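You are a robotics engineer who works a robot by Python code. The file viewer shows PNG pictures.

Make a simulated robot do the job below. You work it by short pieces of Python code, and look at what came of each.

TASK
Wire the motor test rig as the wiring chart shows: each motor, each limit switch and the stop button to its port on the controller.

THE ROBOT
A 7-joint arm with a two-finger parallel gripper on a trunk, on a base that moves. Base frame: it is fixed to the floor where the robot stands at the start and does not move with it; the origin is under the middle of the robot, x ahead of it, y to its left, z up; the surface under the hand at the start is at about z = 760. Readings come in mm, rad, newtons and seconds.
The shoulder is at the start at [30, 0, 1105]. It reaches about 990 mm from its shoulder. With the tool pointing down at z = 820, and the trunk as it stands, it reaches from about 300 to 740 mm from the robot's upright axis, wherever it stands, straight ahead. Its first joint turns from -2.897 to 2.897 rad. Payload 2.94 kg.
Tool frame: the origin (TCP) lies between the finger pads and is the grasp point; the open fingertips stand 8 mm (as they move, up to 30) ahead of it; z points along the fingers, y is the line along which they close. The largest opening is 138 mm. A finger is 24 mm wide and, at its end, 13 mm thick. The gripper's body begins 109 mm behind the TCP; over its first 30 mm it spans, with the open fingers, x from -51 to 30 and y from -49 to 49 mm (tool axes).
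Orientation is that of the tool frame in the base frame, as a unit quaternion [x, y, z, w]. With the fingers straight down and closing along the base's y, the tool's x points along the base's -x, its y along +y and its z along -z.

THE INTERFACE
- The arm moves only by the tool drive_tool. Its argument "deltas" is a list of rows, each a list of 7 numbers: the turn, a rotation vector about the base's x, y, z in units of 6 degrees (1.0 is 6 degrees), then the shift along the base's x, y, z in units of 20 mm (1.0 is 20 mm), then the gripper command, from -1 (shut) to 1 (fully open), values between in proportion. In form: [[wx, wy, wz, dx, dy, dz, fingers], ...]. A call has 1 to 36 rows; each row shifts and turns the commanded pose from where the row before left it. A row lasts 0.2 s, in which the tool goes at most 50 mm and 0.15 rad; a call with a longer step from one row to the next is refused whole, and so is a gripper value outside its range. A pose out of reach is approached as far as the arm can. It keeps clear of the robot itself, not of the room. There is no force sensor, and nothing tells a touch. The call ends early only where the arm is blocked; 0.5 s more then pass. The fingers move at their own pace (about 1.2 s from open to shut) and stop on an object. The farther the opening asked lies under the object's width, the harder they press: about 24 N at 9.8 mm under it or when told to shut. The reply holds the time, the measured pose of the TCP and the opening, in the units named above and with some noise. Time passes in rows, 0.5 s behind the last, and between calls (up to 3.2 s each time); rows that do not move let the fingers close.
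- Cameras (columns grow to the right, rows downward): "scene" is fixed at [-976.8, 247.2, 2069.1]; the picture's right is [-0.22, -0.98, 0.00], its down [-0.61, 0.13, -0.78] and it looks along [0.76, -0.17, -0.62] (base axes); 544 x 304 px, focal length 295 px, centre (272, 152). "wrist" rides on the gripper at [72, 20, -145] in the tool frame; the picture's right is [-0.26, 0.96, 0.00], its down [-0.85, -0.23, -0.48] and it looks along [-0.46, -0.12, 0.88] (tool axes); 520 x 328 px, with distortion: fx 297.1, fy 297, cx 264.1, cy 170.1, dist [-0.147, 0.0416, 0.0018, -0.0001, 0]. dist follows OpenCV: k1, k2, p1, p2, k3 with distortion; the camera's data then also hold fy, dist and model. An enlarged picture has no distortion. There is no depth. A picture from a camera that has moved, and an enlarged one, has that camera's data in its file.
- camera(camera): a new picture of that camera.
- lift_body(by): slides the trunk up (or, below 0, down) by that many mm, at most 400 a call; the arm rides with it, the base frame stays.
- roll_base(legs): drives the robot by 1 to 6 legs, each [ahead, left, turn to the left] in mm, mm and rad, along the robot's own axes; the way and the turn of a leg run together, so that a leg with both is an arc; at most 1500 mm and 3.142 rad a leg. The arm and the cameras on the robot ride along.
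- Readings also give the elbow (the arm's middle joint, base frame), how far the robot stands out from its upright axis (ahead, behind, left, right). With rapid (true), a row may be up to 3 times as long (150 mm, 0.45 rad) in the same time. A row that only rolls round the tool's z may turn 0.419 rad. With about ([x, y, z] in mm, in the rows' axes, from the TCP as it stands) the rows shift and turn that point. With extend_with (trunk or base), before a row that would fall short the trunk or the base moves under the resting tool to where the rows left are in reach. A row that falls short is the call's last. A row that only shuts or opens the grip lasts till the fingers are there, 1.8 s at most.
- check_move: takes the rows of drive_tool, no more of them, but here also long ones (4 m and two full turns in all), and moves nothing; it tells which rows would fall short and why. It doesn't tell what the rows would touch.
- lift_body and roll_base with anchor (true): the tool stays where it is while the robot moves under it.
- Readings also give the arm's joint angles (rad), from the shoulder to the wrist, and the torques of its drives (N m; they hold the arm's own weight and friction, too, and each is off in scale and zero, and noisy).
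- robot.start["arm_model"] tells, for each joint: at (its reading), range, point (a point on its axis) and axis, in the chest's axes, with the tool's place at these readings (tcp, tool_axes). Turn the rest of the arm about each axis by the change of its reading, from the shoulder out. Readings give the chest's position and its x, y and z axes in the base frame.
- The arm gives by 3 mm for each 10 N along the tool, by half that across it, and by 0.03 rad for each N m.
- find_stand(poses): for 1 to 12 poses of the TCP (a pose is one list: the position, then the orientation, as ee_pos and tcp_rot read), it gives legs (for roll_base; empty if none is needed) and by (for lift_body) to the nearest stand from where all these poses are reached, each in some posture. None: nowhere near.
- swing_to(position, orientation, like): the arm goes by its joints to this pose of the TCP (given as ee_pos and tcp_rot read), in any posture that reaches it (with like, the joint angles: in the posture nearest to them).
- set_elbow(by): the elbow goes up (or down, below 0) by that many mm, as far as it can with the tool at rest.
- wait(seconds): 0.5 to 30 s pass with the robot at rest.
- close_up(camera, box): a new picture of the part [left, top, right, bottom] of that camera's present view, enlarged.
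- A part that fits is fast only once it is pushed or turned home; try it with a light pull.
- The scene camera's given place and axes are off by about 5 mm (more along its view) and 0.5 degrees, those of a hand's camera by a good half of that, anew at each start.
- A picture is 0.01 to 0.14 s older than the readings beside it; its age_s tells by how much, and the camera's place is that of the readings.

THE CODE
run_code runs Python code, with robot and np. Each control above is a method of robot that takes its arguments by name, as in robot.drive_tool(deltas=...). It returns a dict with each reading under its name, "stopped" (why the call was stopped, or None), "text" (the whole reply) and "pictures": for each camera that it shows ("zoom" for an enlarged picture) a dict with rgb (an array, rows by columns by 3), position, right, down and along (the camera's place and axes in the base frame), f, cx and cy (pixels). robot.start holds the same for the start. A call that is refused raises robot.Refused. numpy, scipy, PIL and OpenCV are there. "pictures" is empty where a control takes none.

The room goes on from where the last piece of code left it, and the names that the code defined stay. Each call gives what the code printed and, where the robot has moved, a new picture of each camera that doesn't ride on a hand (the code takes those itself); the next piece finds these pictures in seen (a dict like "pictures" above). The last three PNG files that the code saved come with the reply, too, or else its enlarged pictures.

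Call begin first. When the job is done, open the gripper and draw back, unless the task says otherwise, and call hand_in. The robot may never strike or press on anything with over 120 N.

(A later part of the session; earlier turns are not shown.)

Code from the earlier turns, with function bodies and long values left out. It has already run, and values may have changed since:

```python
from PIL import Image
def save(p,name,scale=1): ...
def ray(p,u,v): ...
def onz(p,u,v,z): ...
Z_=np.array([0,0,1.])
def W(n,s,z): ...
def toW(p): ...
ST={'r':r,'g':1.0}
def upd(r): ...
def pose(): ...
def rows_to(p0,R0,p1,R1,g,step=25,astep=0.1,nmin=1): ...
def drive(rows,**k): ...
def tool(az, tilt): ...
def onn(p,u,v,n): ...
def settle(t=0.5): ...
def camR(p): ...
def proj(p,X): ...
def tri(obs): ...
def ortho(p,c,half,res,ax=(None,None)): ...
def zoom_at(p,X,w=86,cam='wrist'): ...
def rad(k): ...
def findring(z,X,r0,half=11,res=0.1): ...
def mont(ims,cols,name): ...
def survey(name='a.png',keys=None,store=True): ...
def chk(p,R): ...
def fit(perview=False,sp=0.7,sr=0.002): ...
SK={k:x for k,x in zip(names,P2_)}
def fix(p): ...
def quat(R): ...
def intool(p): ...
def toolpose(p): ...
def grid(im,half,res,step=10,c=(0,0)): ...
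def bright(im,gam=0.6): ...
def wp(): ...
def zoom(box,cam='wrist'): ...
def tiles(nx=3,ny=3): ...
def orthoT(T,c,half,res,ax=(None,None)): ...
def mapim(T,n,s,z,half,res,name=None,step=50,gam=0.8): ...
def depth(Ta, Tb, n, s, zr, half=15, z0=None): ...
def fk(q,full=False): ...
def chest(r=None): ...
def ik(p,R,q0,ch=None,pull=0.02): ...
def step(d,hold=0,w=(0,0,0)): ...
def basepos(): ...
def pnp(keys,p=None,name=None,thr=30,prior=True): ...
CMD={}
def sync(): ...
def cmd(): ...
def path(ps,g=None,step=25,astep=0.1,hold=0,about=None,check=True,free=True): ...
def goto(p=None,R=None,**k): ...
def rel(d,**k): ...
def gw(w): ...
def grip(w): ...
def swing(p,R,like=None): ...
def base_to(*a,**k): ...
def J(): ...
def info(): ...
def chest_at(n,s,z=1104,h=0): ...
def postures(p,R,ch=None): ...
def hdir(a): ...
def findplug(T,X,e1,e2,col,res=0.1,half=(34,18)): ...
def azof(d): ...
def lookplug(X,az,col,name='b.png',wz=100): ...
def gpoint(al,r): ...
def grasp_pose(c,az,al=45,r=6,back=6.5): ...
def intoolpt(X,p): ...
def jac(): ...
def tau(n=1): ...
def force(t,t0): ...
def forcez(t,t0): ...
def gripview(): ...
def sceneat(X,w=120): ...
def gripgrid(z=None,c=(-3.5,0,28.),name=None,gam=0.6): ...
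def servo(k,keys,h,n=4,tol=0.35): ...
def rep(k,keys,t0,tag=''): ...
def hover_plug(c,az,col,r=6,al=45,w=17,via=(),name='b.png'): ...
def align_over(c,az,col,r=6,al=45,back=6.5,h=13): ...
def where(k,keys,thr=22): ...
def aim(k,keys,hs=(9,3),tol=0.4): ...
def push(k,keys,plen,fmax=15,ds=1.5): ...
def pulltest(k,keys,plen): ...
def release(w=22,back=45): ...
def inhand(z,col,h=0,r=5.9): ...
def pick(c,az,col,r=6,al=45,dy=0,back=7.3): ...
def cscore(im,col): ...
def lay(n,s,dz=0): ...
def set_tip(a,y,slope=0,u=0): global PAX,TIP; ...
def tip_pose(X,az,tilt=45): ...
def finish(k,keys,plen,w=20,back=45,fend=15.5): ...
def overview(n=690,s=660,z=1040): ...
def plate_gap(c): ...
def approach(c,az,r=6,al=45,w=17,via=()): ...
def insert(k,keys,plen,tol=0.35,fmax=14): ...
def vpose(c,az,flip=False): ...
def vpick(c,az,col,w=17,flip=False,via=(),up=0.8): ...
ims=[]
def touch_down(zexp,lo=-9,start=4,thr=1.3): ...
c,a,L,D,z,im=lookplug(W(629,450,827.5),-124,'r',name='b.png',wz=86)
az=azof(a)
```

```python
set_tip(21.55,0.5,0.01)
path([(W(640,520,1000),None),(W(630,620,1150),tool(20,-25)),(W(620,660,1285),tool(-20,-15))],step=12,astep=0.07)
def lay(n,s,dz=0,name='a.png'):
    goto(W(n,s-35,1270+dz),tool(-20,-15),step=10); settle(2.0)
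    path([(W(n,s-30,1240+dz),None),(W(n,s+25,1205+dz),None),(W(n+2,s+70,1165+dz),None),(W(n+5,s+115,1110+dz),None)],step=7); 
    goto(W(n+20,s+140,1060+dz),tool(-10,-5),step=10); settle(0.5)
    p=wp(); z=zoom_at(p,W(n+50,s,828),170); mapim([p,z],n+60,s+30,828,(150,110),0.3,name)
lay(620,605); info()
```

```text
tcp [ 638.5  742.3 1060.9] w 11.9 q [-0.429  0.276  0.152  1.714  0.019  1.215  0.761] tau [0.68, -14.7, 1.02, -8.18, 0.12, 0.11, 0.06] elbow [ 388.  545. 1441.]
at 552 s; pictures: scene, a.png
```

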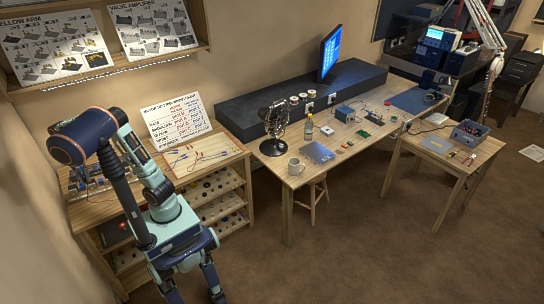

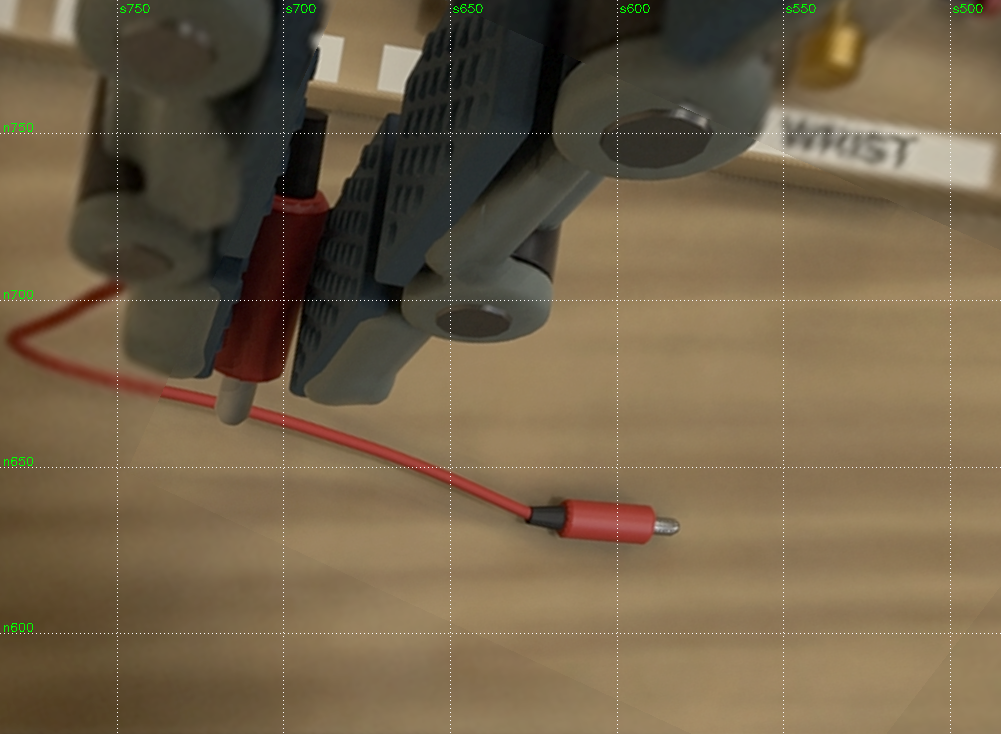

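```python
path([(W(700,775,1000),tool(0,20)),(W(770,805,960),tool(8,42)),tip_pose(SK['mB']+Z_*25,9)],step=10,astep=0.06); settle(); info()
save(wp(),'a.png',2); gripgrid(name='b.png'); save(sceneat(W(760,720,880),100),'c.png',2)
```

```text
tcp [826.9 825.7 942.3] w 11.9 q [-1.063  0.651 -0.48   1.855 -1.386  0.157  1.953] tau [0.55, -18.64, -2.78, -7.38, -0.14, 0.54, 0.02] elbow [ 400.  693. 1373.]
at 558 s; pictures: scene, a.png, b.png, c.png
```

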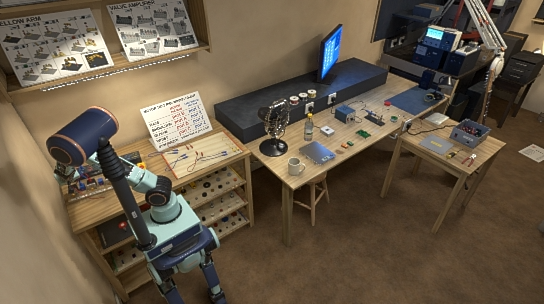

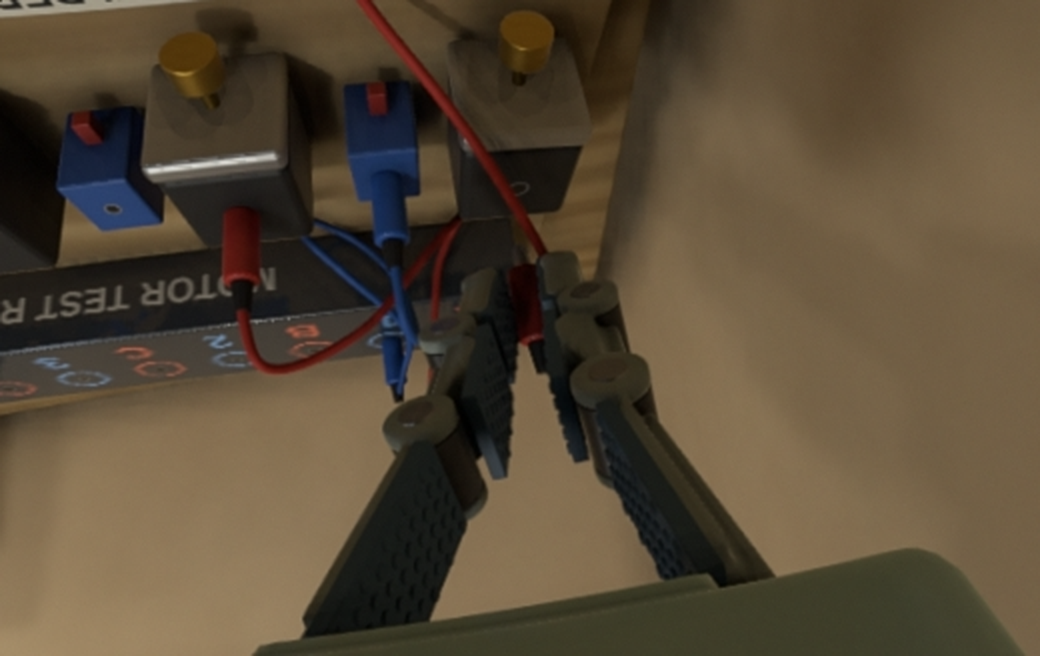

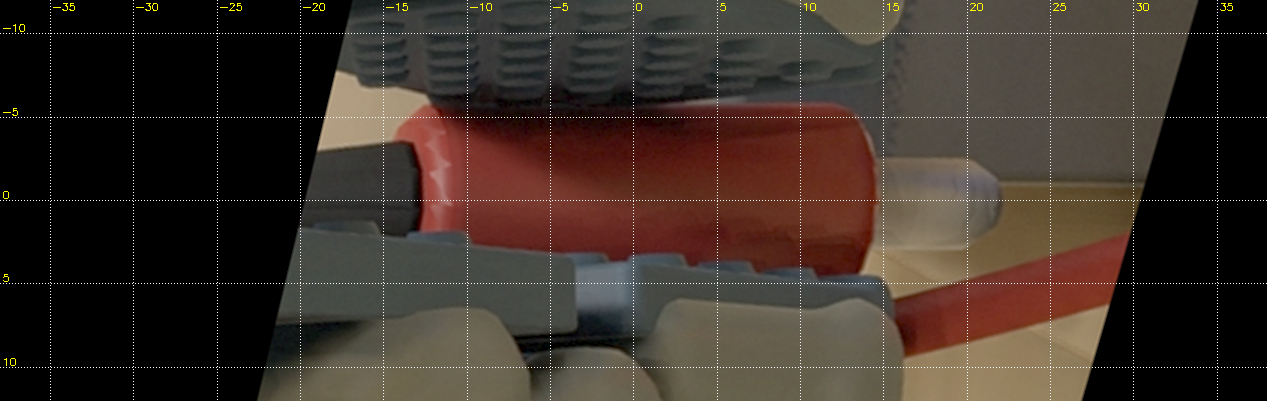

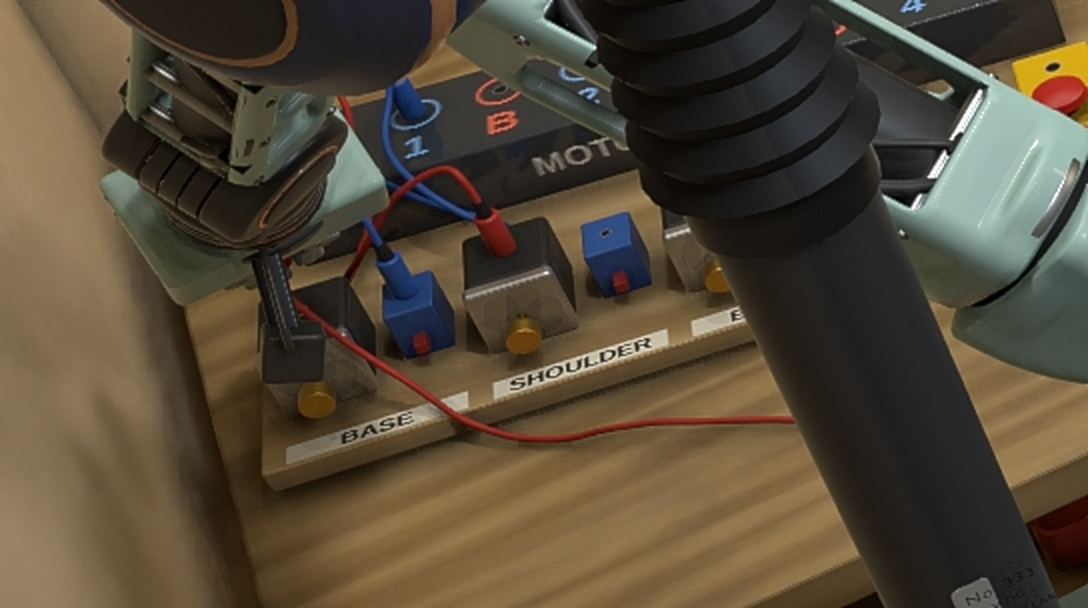

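```python
set_tip(21.5,0.25,0.0)
r=upd(robot.set_elbow(by=30)); info()
KS=['mB','sS','C','3','2','D']
d,e,Rt=where('mB',KS); print(toW(d),e)
rel(-(d-Z_*8),step=5); d,e,Rt=where('mB',KS); print(toW(d),e)
save(dict(rgb=bright(zoom_at(wp(),SK['mB']+Z_*5,130)['rgb'])),'a.png',2); save(sceneat(W(830,820,890),45),'c.png',2)
```

```text
tcp [827.  825.6 942.5] w 11.9 q [-0.918  0.616 -0.291  1.855 -1.511  0.253  2.011] tau [0.53, -19.14, -1.52, -7.59, -0.24, 0.43, 0.02] elbow [ 421.  669. 1382.]
[-1.1315 -3.5526 23.2305] {'mB': 0.01, 'sS': 0.01, 'C': 0.06, '3': 0.02, '2': 0.03}
[-0.6832 -0.9027  9.9419] {'mB': 0.02, 'sS': 0.03, 'C': 0.01, '3': 0.03, '2': 0.04}
at 559 s; pictures: scene, a.png, c.png
```

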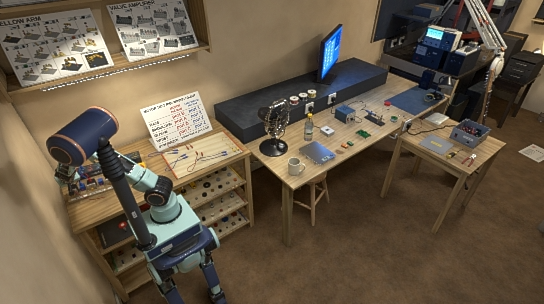

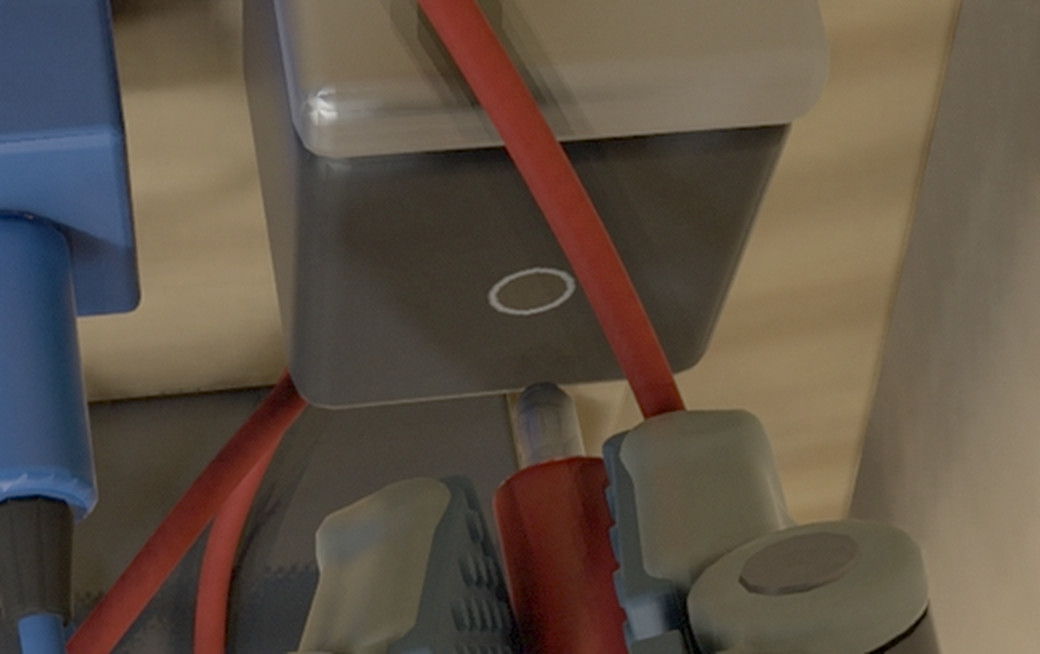

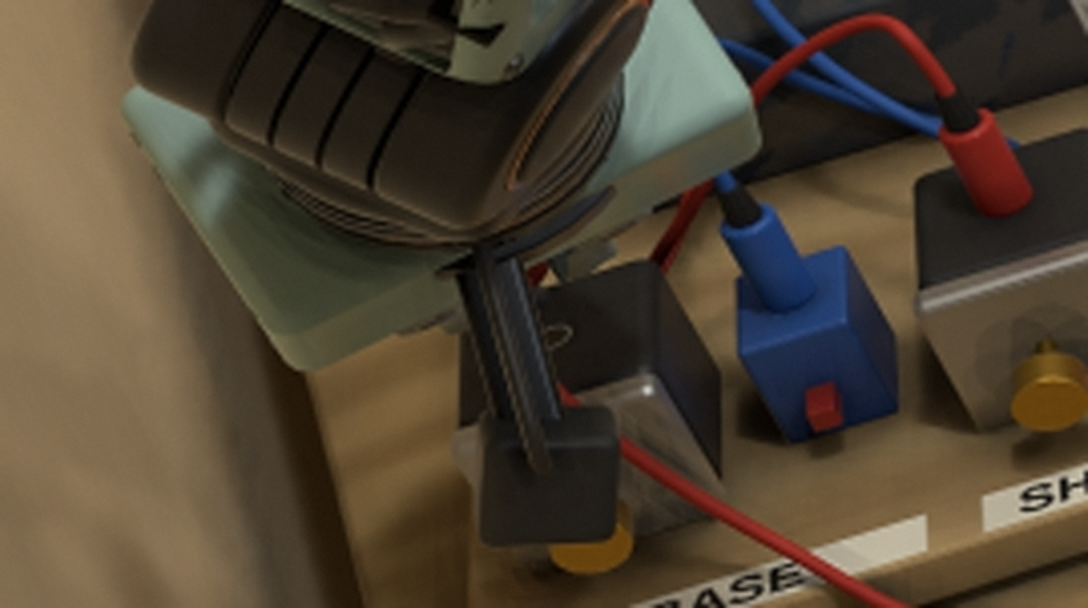

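```python
def aim(k,keys,hs=(9,3),tol=0.4):
    d,e,Rt=where(k,keys); print(' start',toW(d).round(2),e)
    if k not in e or len(e)<2 or max(e.values())>0.35: raise RuntimeError('poor view')
    for h in hs:
        for i in range(5):
            err=d-Z_*h
            if np.linalg.norm(err[:2])<(tol if h==hs[-1] else 1.2) and abs(err[2])<1.2: break
            rel(-err*(0.9 if i<1 else 0.7),step=5); d,e,Rt=where(k,keys); print('  h',h,toW(d).round(2),len(e),k in e,max(e.values()))
    return d
ok=insert('mB',KS,9.5); save(dict(rgb=bright(zoom_at(wp(),SK['mB']+Z_*5,130)['rgb'])),'c.png',2)
```

```text
start [-0.68 -0.9   9.94] {'mB': 0.02, 'sS': 0.03, 'C': 0.01, '3': 0.03, '2': 0.04}
  h 3 [-0.24 -0.46  3.67] 4 True 0.02
  h 3 [0.41 0.16 3.48] 4 True 0.07
  h 3 [0.46 0.21 2.67] 4 True 0.07
  h 3 [0.36 0.13 2.59] 4 True 0.06
  h 3 [0.21 0.03 3.56] 4 True 0.08
    2.3 [-0.39  0.61  2.74] F [0.6 0.6 0. ] Fz 0.2 3
    1.3 [0.03 0.26 2.47] F [-1.9 -0.9  1.2] Fz 0.0 3
    0.3 [ 0.92 -0.43  0.31] F [ 0.1  0.3 -0.2] Fz -0.2 3
   -0.7 [ 0.2  -0.   -0.25] F [ 0.6  0.5 -0.3] Fz -0.1 3
   -1.7 [-0.11  0.14 -0.72] F [0.1 0.6 0.9] Fz 0.6 3
   -2.7 [ 0.28 -0.   -2.04] F [0.6 0.  1.8] Fz 2.4 3
   -4.2 [-0.01  0.15 -2.05] F [-0.5  0.2  3.9] Fz 3.3 3
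   -5.7 [-0.17  0.35 -2.18] F [-0.4  0.8  4.6] Fz 3.8 3
   -7.2 [-0.12  0.31 -3.73] F [-1.2  0.7  5.4] Fz 3.9 3
   -8.7 [ 0.1   0.08 -3.81] F [-1.2  0.9  6.7] Fz 5.1 3
  -10.2 [ 0.56  0.01 -4.87] F [-0.4  0.2  9.4] Fz 8.9 3
  -11.7 [ 0.69  0.78 -5.24] F [-2.3 -0.9 11.8] Fz 10.3 3
  -13.2 [ 1.27  0.72 -5.61] F [-1.1 -0.1 13. ] Fz 12.1 3
  -14.7 [ 1.39  0.48 -8.01] F [-0.3 -0.3 12.1] Fz 12.0 3
  -16.2 [ 1.3   0.59 -8.54] F [-1.4 -0.8 14.9] Fz 14.0 3
  -17.7 [ 1.28  0.62 -8.68] F [-2.4 -1.1 15.8] Fz 14.2 3
  -19.2 [ 1.28  0.56 -8.8 ] F [-1.1 -0.7 16.1] Fz 15.4 3
  -20.7 [ 1.19  0.67 -9.03] F [-2.  -0.9 18.2] Fz 16.8 3
True
at 579 s; pictures: scene, a.png, b.png, c.png
```

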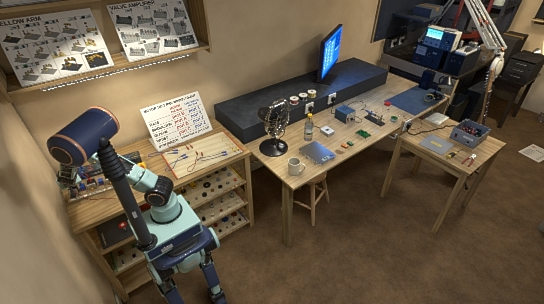

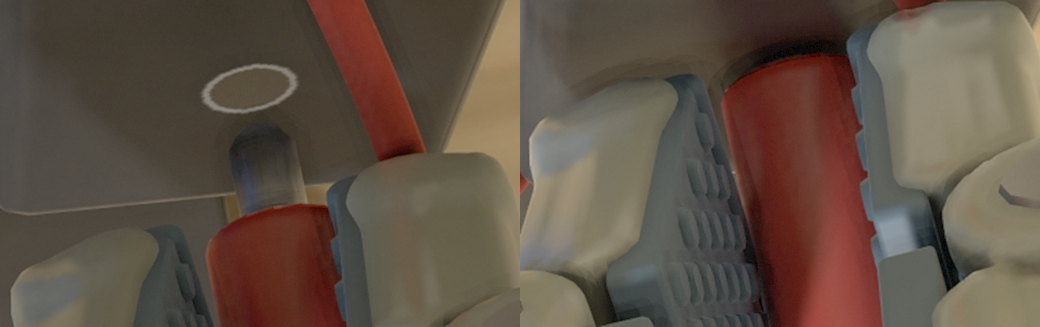

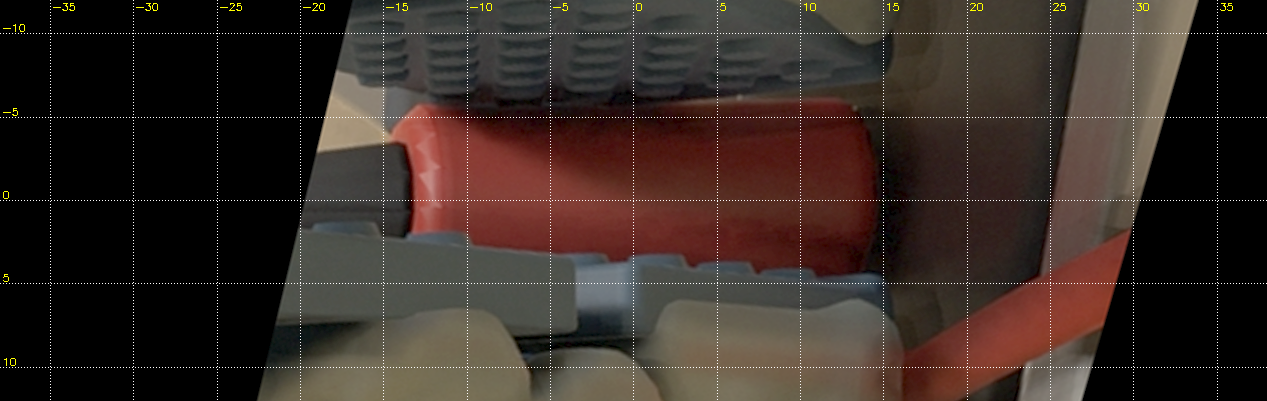

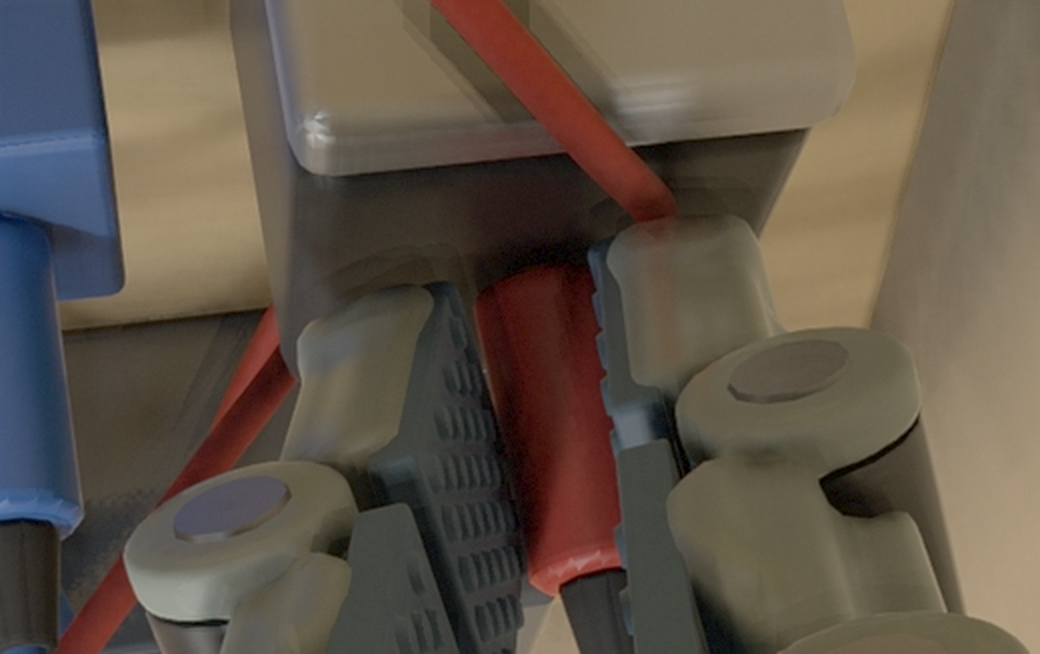

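```python
KN=['sS','C','3','2','D']; t0=ST['t0']
for i in range(10):
    rel([0,0,2.0],free=False); fz=forcez(tau(1),t0)
    if fz<1.0: break
d0,_,_=rep('mB',KN,t0); grip(16); d,_,_=rep('mB',KN,t0)
for i in range(3):
    err=d-np.array([0.3,0.2,-6.0])
    if np.linalg.norm(err)<0.7: break
    rel(-0.8*err,free=False); d,_,_=rep('mB',KN,t0)
g1=gripgrid(); print(grip(0)); dA,_,_=rep('mB',KN,t0); g2=gripgrid()
for i in range(14):
    rel([0,0,-1.5],free=False); d,fz,f=rep('mB',KN,t0)
    if fz>14.5: break
mont([g1,g2,gripgrid()],1,'a.png'); save(dict(rgb=bright(zoom_at(wp(),SK['mB']+Z_*8,70)['rgb'])),'c.png',2)
```

```text
cmd -4.7 [ 0.88  0.37 -8.9 ] F [ 5.6  1.5 -5.3] Fz -1.0
 cmd -4.7 [-0.8   0.05 -5.95] F [-0.6 -0.3  0.7] Fz 0.3
 cmd -4.8 [ 0.41 -0.11 -5.88] F [-0.8 -0.5  1.3] Fz 0.9
12.0
 cmd -4.8 [ 0.37  0.06 -5.55] F [ 1.   0.3 -0.6] Fz 0.1
 cmd -6.3 [ 0.47  0.01 -5.59] F [1.1 0.8 0.8] Fz 1.4
 cmd -7.8 [ 0.9  -0.4  -5.74] F [2.5 1.6 1.9] Fz 3.2
 cmd -9.3 [ 0.27  0.11 -5.37] F [1.8 1.4 4.3] Fz 5.1
 cmd -10.8 [ 0.18  0.27 -5.4 ] F [ 0.3 -0.6  6.8] Fz 7.4
 cmd -12.3 [ 0.94  0.33 -6.03] F [-1.  -1.5  9.7] Fz 9.7
 cmd -13.8 [ 1.09  0.35 -6.16] F [ 0.9  0.5 10.1] Fz 10.7
 cmd -15.3 [ 0.9   0.44 -6.25] F [-0.3  0.4 13. ] Fz 12.5
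 cmd -16.8 [ 0.77  0.67 -6.23] F [-2.  -0.9 15.9] Fz 14.6
at 588 s; pictures: scene, a.png, c.png
```

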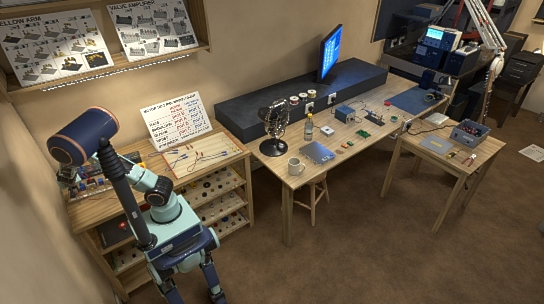

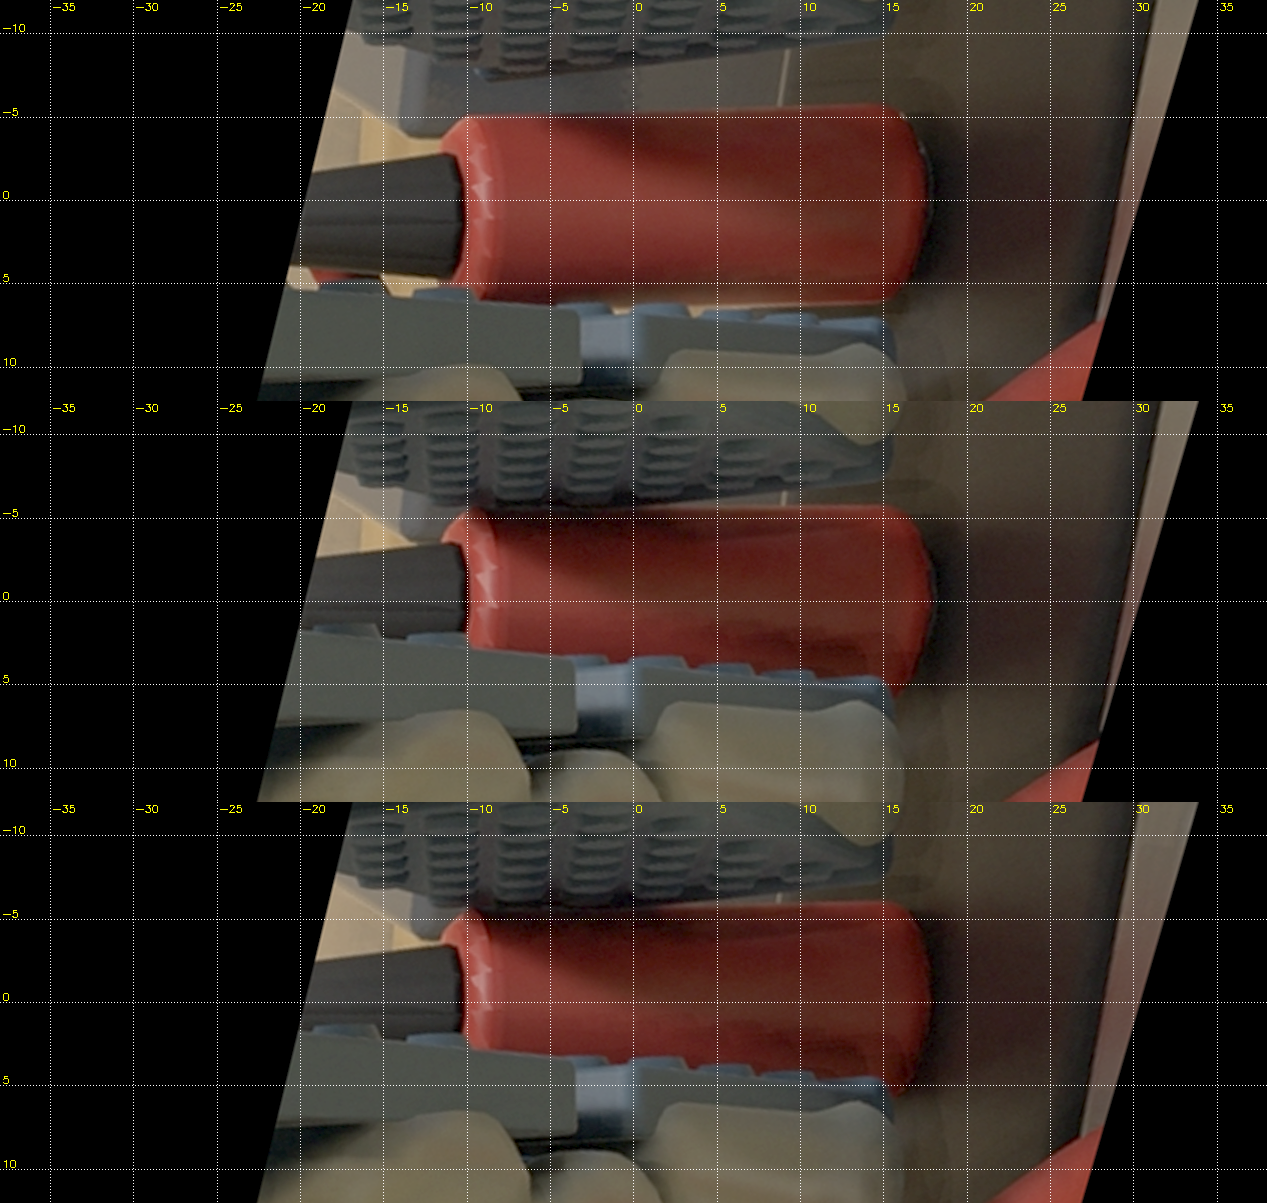

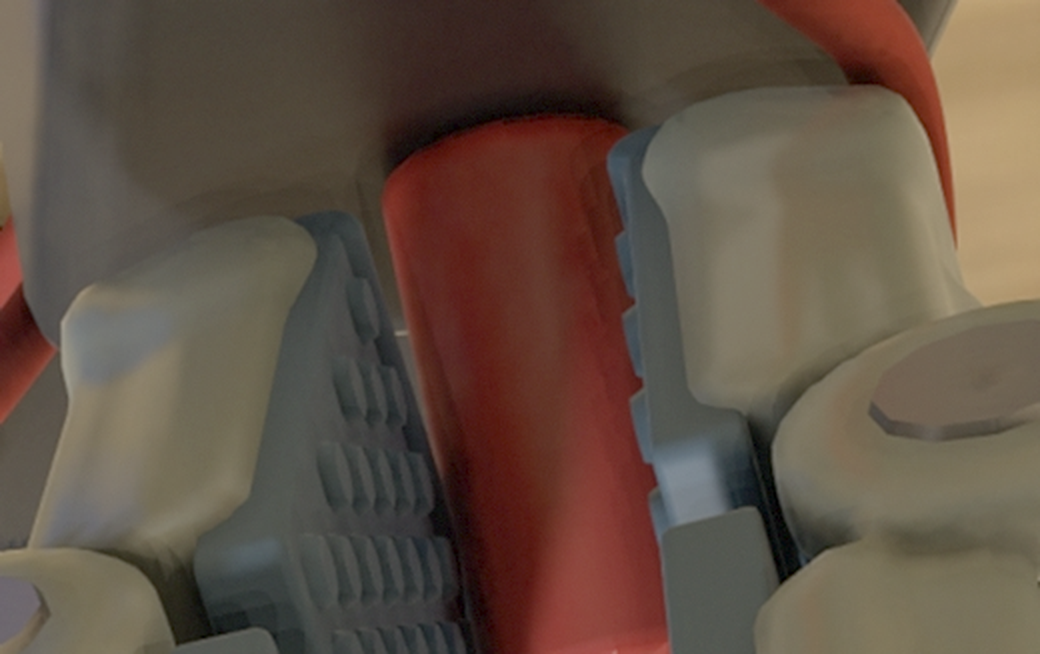

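```python
def pulltest(k,keys,plen):
    kn=[x for x in keys if x!=k]; t0=ST['t0']; fz=forcez(tau(1),t0); d0=where(k,kn)[0]
    rel([0,0,max(0,(fz-3)/1.8)],step=3,free=False)
    for i in range(8):
        rel([0,0,1.0],free=False); fz=forcez(tau(1),t0)
        if fz<-2.0: break
    d=where(k,kn)[0]; print(' pull %.1f N: depth %.2f -> %.2f'%(fz,d0[2],d[2]))
    for i in range(6):
        rel([0,0,-2.0],free=False); fz=forcez(tau(1),t0)
        if fz>0.3: break
    print(' rest',round(fz,1))
im=finish('mB',KS,9.5,w=18,fend=14.5); Image.fromarray(im).save('a.png')
path([(W(760,800,1020),tool(8,30))]); T=overview(680,680,1040); info()
```

```text
pull -3.5 N: depth -6.23 -> -6.71
 rest 1.9
tcp [ 678.9  677.9 1038.1] w 138.0 q [-0.164  0.321  0.293  1.728 -0.059  1.182  0.483] tau [0.6, -14.78, 1.38, -8.08, 0.01, 0.13, 0.05] elbow [ 412.  521. 1436.]
at 600 s; pictures: scene, a.png, c.png
```

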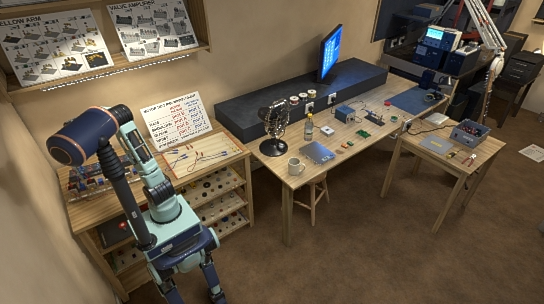

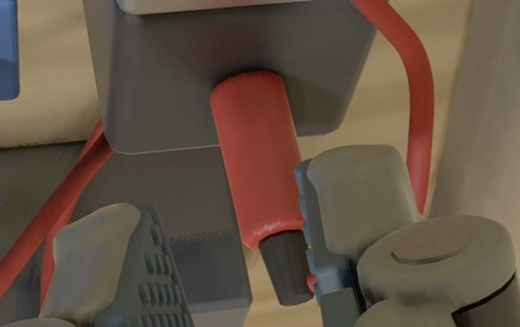

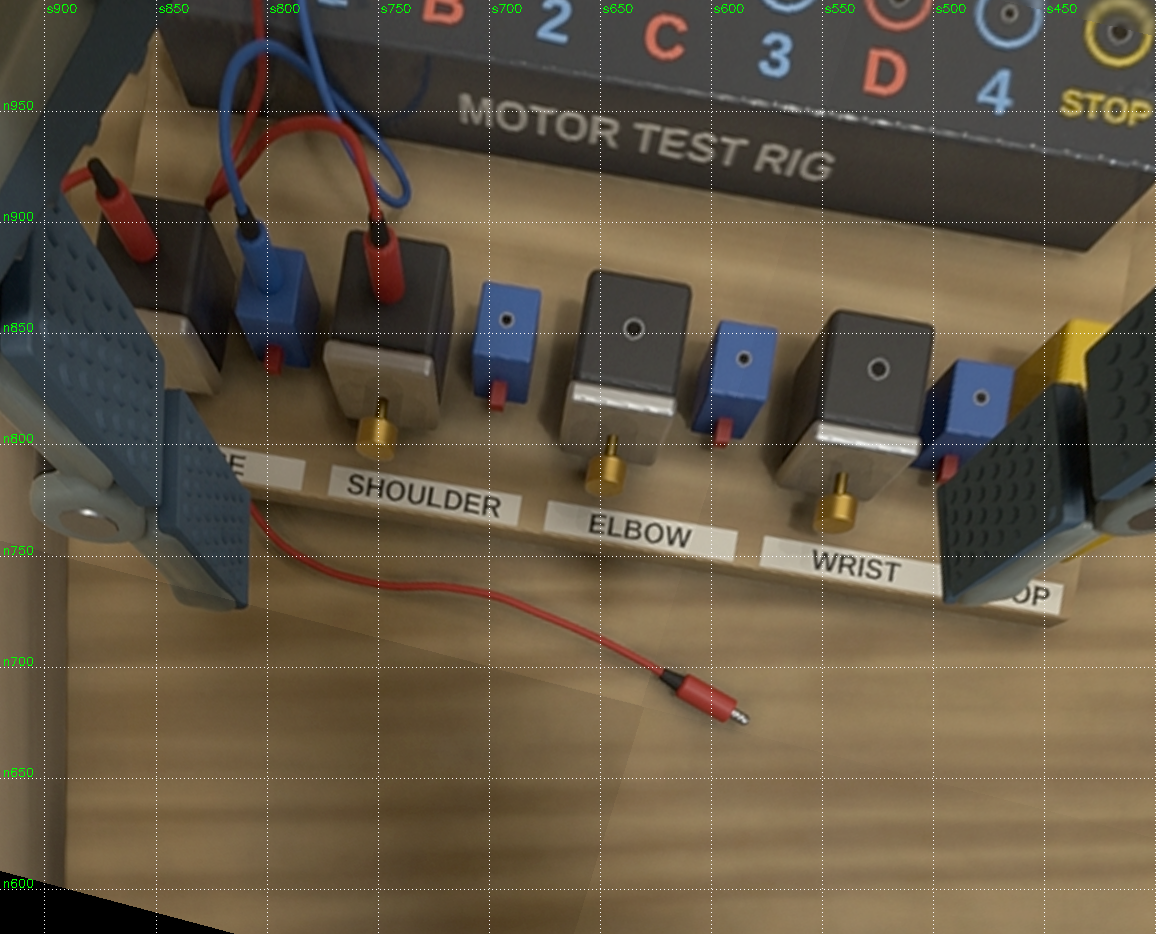

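```python
c,a,L,D,z,im=lookplug(W(686,602,827.5),-119,'r',name='b.png',wz=86); az=azof(a)
approach(c,az,w=20,via=[(W(690,630,1010),tool(40,-15))]); m=pick(c,az,'r'); info()
```

```text
plug [694.  597.7 827.5] az -119.5 L 26.8 D 12.10
 over {'apex': np.float64(13.6), 'rear': np.float64(-14.12), 'y': np.float64(-3.84), 'slope': np.float64(0.008)}
Traceback (most recent call last):
  File "code73", line 3, in <module>
    approach(c,az,w=20,via=[(W(690,630,1010),tool(40,-15))]); m=pick(c,az,'r'); info()
                                                                ~~~~^^^^^^^^^^
  File "code46", line 25, in pick
    if m is None or abs(m['y']-0.3)>3.5 or abs(m['apex']-APEX)>4.5: mont(ims,1,'a.png'); raise RuntimeError('plug not where expected')
                                                                                         ^^^^^^^^^^^^^^^^^^^^^^^^^^^^^^^^^^^^^^^^^^^^^
RuntimeError: plug not where expected
at 611 s; pictures: scene, b.png, a.png
```

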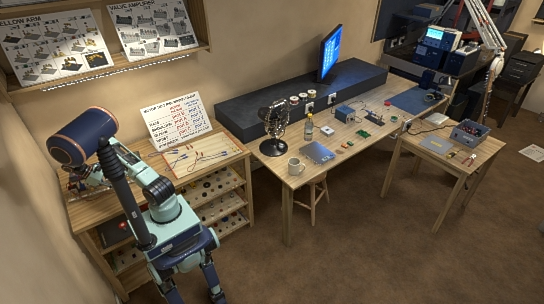

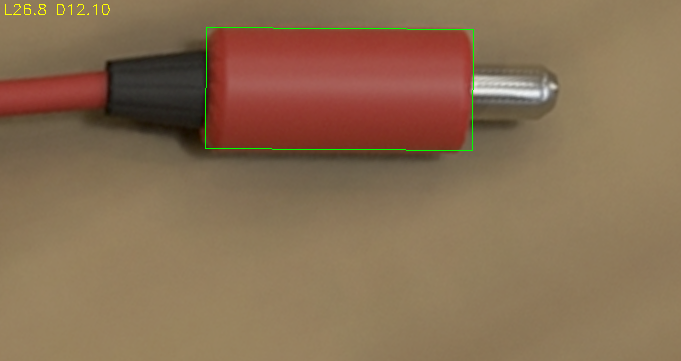

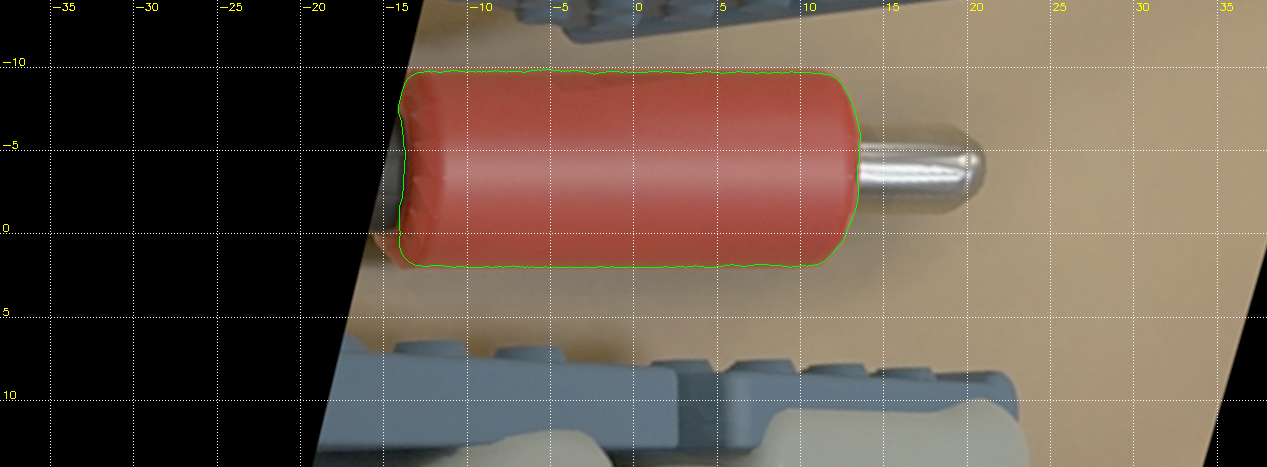

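```python
for i in range(3):
    settle(2); m,im=inhand(gripview(),'r',15); print(m)
rel([0,0,25]); rel(-hdir(az)*30); settle()
c,a,L,D,z,im=lookplug(c,az,'r',name='b.png'); az=azof(a); print(plate_gap(c))
m=pick(c,az,'r'); info()
```

```text
{'apex': np.float64(13.6), 'rear': np.float64(-14.24), 'y': np.float64(-3.88), 'slope': np.float64(0.004)}
{'apex': np.float64(13.6), 'rear': np.float64(-14.18), 'y': np.float64(-3.85), 'slope': np.float64(0.001)}
{'apex': np.float64(13.6), 'rear': np.float64(-14.18), 'y': np.float64(-3.88), 'slope': np.float64(0.006)}
plug [697.9 595.1 827.5] az -119.8 L 27.5 D 11.60
44.78121502228744
 over {'apex': np.float64(13.18), 'rear': np.float64(-14.48), 'y': np.float64(2.32), 'slope': np.float64(0.005)}
 touch at -3.5 [-0.2, 0.1, -0.2, 0.0, -0.0, -0.0, -0.5, -0.0, -0.2, 0.9, 1.7]
 down {'apex': np.float64(15.64), 'rear': np.float64(-12.5), 'y': np.float64(-0.38), 'slope': np.float64(0.013)}
 held 12.1 {'apex': np.float64(14.98), 'rear': np.float64(-12.62), 'y': np.float64(0.24), 'slope': np.float64(0.016)}
tcp [704.9 609.  872.6] w 12.1 q [-0.326  1.011  0.269  1.307 -0.557  1.616 -0.274] tau [0.43, -21.74, 1.72, -6.17, -0.37, 1.26, 0.04] elbow [ 573.  602. 1270.]
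at 631 s; pictures: scene, b.png, a.png
```

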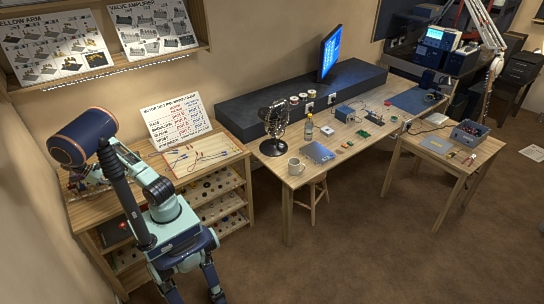

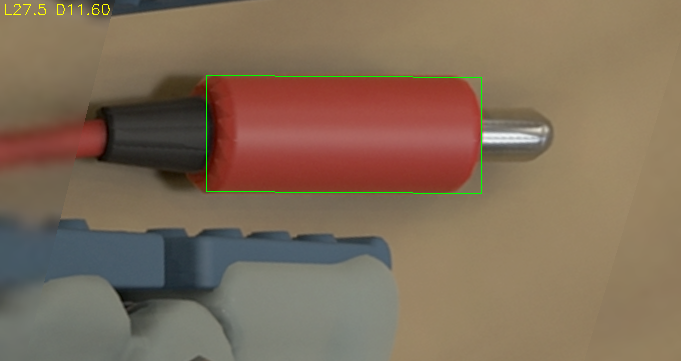

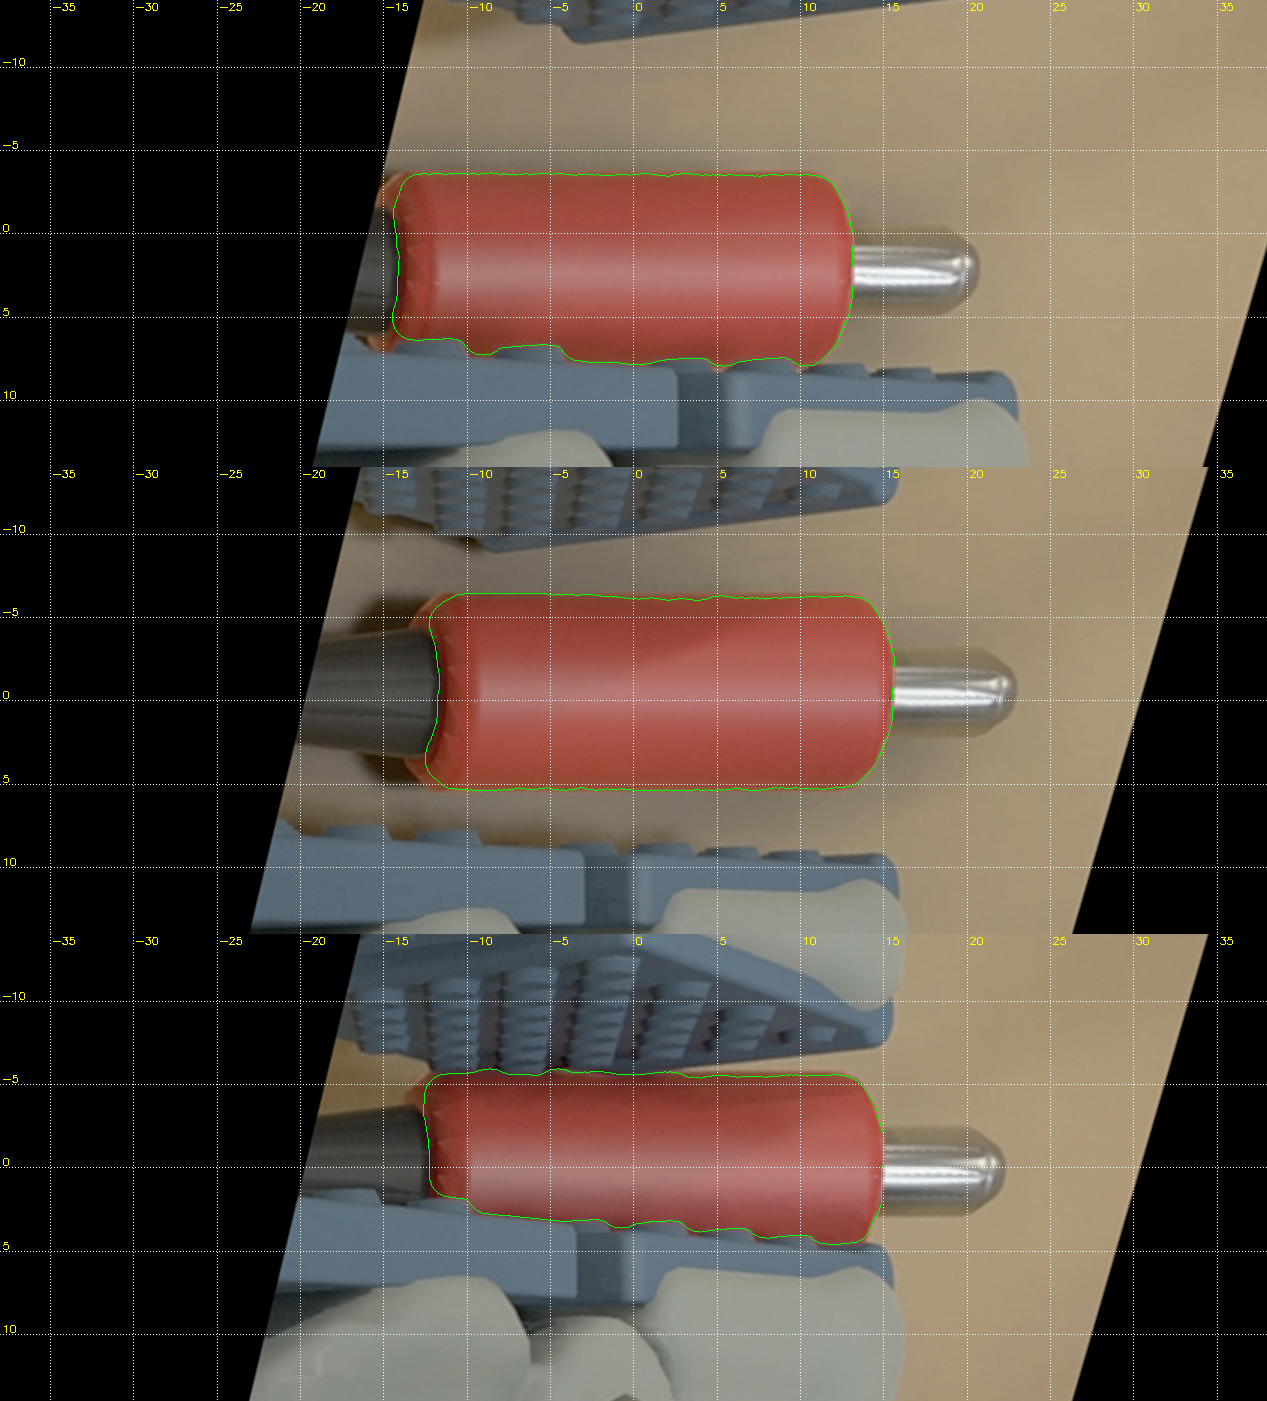

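```python
set_tip(21.7,0.3,0.0)
path([(W(715,650,960),None),(W(750,720,1100),tool(58,-10)),(W(790,760,1160),tool(58,20))],step=10,astep=0.06); settle(); im1=sceneat(W(830,760,950),100)['rgb']; im2=wp()['rgb']
path([(W(900,745,1130),tool(58,40)),tip_pose(SK['B']+Z_*80,60),tip_pose(SK['B']+Z_*25,60)],step=10,astep=0.06); settle(); info()
mont([im1,im2,sceneat(W(880,760,930),80)['rgb']],2,'c.png'); save(wp(),'a.png',2); gripgrid(name='b.png');
```

```text
tcp [962.5 688.7 946.3] w 12.1 q [ 0.372  0.974  0.714  1.349  0.199  0.534 -1.23 ] tau [0.79, -22.1, 6.6, -7.36, 0.64, -0.46, 0.02] elbow [ 573.  401. 1283.]
at 647 s; pictures: scene, c.png, a.png, b.png
```

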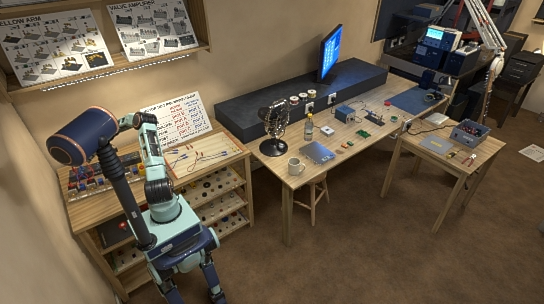

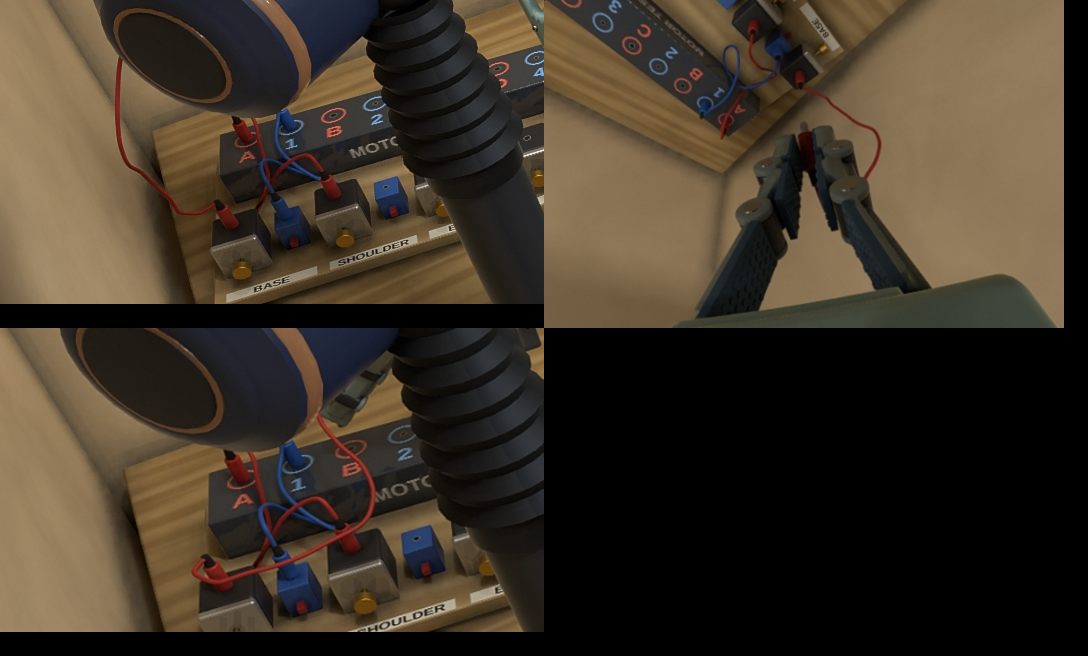

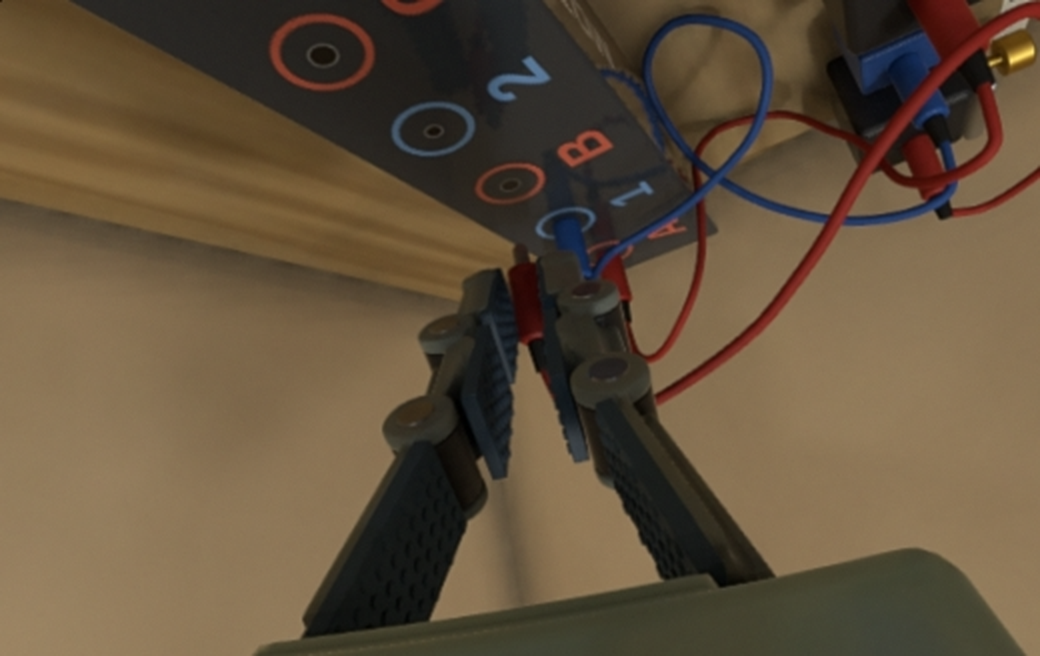

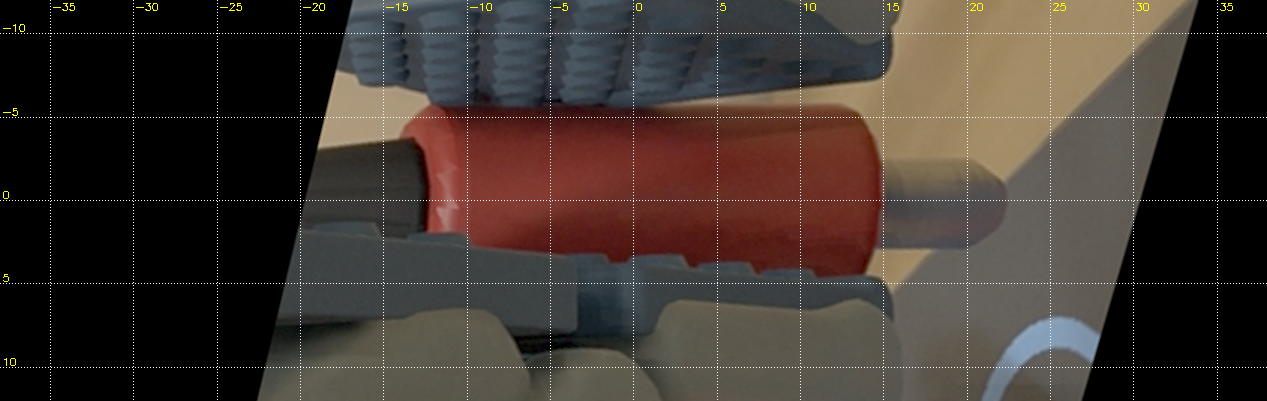

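```python
set_tip(21.75,0.25,0.0)
KS=['B','2','C','3']
ok=insert('B',KS,9.4)
```

```text
start [-0.13 -2.14 25.15] {'B': 0.01, '2': 0.03, 'C': 0.01}
  h 9 [-0.45 -0.21 10.31] 3 True 0.05
  h 9 [ 0.   -0.02  9.14] 3 True 0.03
  h 3 [-0.22 -0.27  4.69] 2 False 0.01
  h 3 [ 0.22 -0.02  3.26] 2 False 0.01
    1.8 [0.22 0.19 1.87] F [-0.   0.1 -0.2] Fz -0.2 2
    0.8 [-0.18 -0.26  1.03] F [ 0.1  0.2 -0.4] Fz -0.3 2
   -0.2 [-0.36 -0.22  0.31] F [ 0.2  0.  -0.4] Fz -0.3 2
   -1.2 [-0.27 -0.35 -0.26] F [-0.9  0.8  0.2] Fz -0.3 3
   -2.2 [-0.12 -0.32 -0.54] F [-1.4  1.4  0.7] Fz -0.0 3
   -3.2 [-0.33 -0.4  -1.47] F [-2.3  1.8  2.4] Fz 1.0 3
   -4.7 [-0.24 -0.29 -1.62] F [-2.9  1.4  3.4] Fz 1.4 3
   -6.2 [-0.23 -0.26 -2.64] F [-2.   0.9  5.8] Fz 4.4 3
   -7.7 [-0.26 -0.44 -3.43] F [-1.7  0.8  6.6] Fz 5.3 3
   -9.2 [-0.16 -0.29 -3.9 ] F [-1.8  1.   8. ] Fz 6.7 3
  -10.7 [-0.26 -0.27 -4.38] F [-2.5  0.   9.9] Fz 7.8 3
  -12.2 [-0.23 -0.31 -5.02] F [-0.5  0.9 11. ] Fz 10.8 3
  -13.7 [-0.09 -0.27 -8.01] F [-1.   1.3  9.5] Fz 9.0 3
  -15.2 [-0.16 -0.36 -9.22] F [-0.6  1.1 10. ] Fz 9.9 3
  -16.7 [-0.   -0.21 -9.49] F [-1.9  1.5 12.7] Fz 11.5 3
  -18.2 [-0.15 -0.25 -9.42] F [-2.8  1.1 14.7] Fz 12.6 3
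True
at 658 s; pictures: scene, a.png, b.png
```

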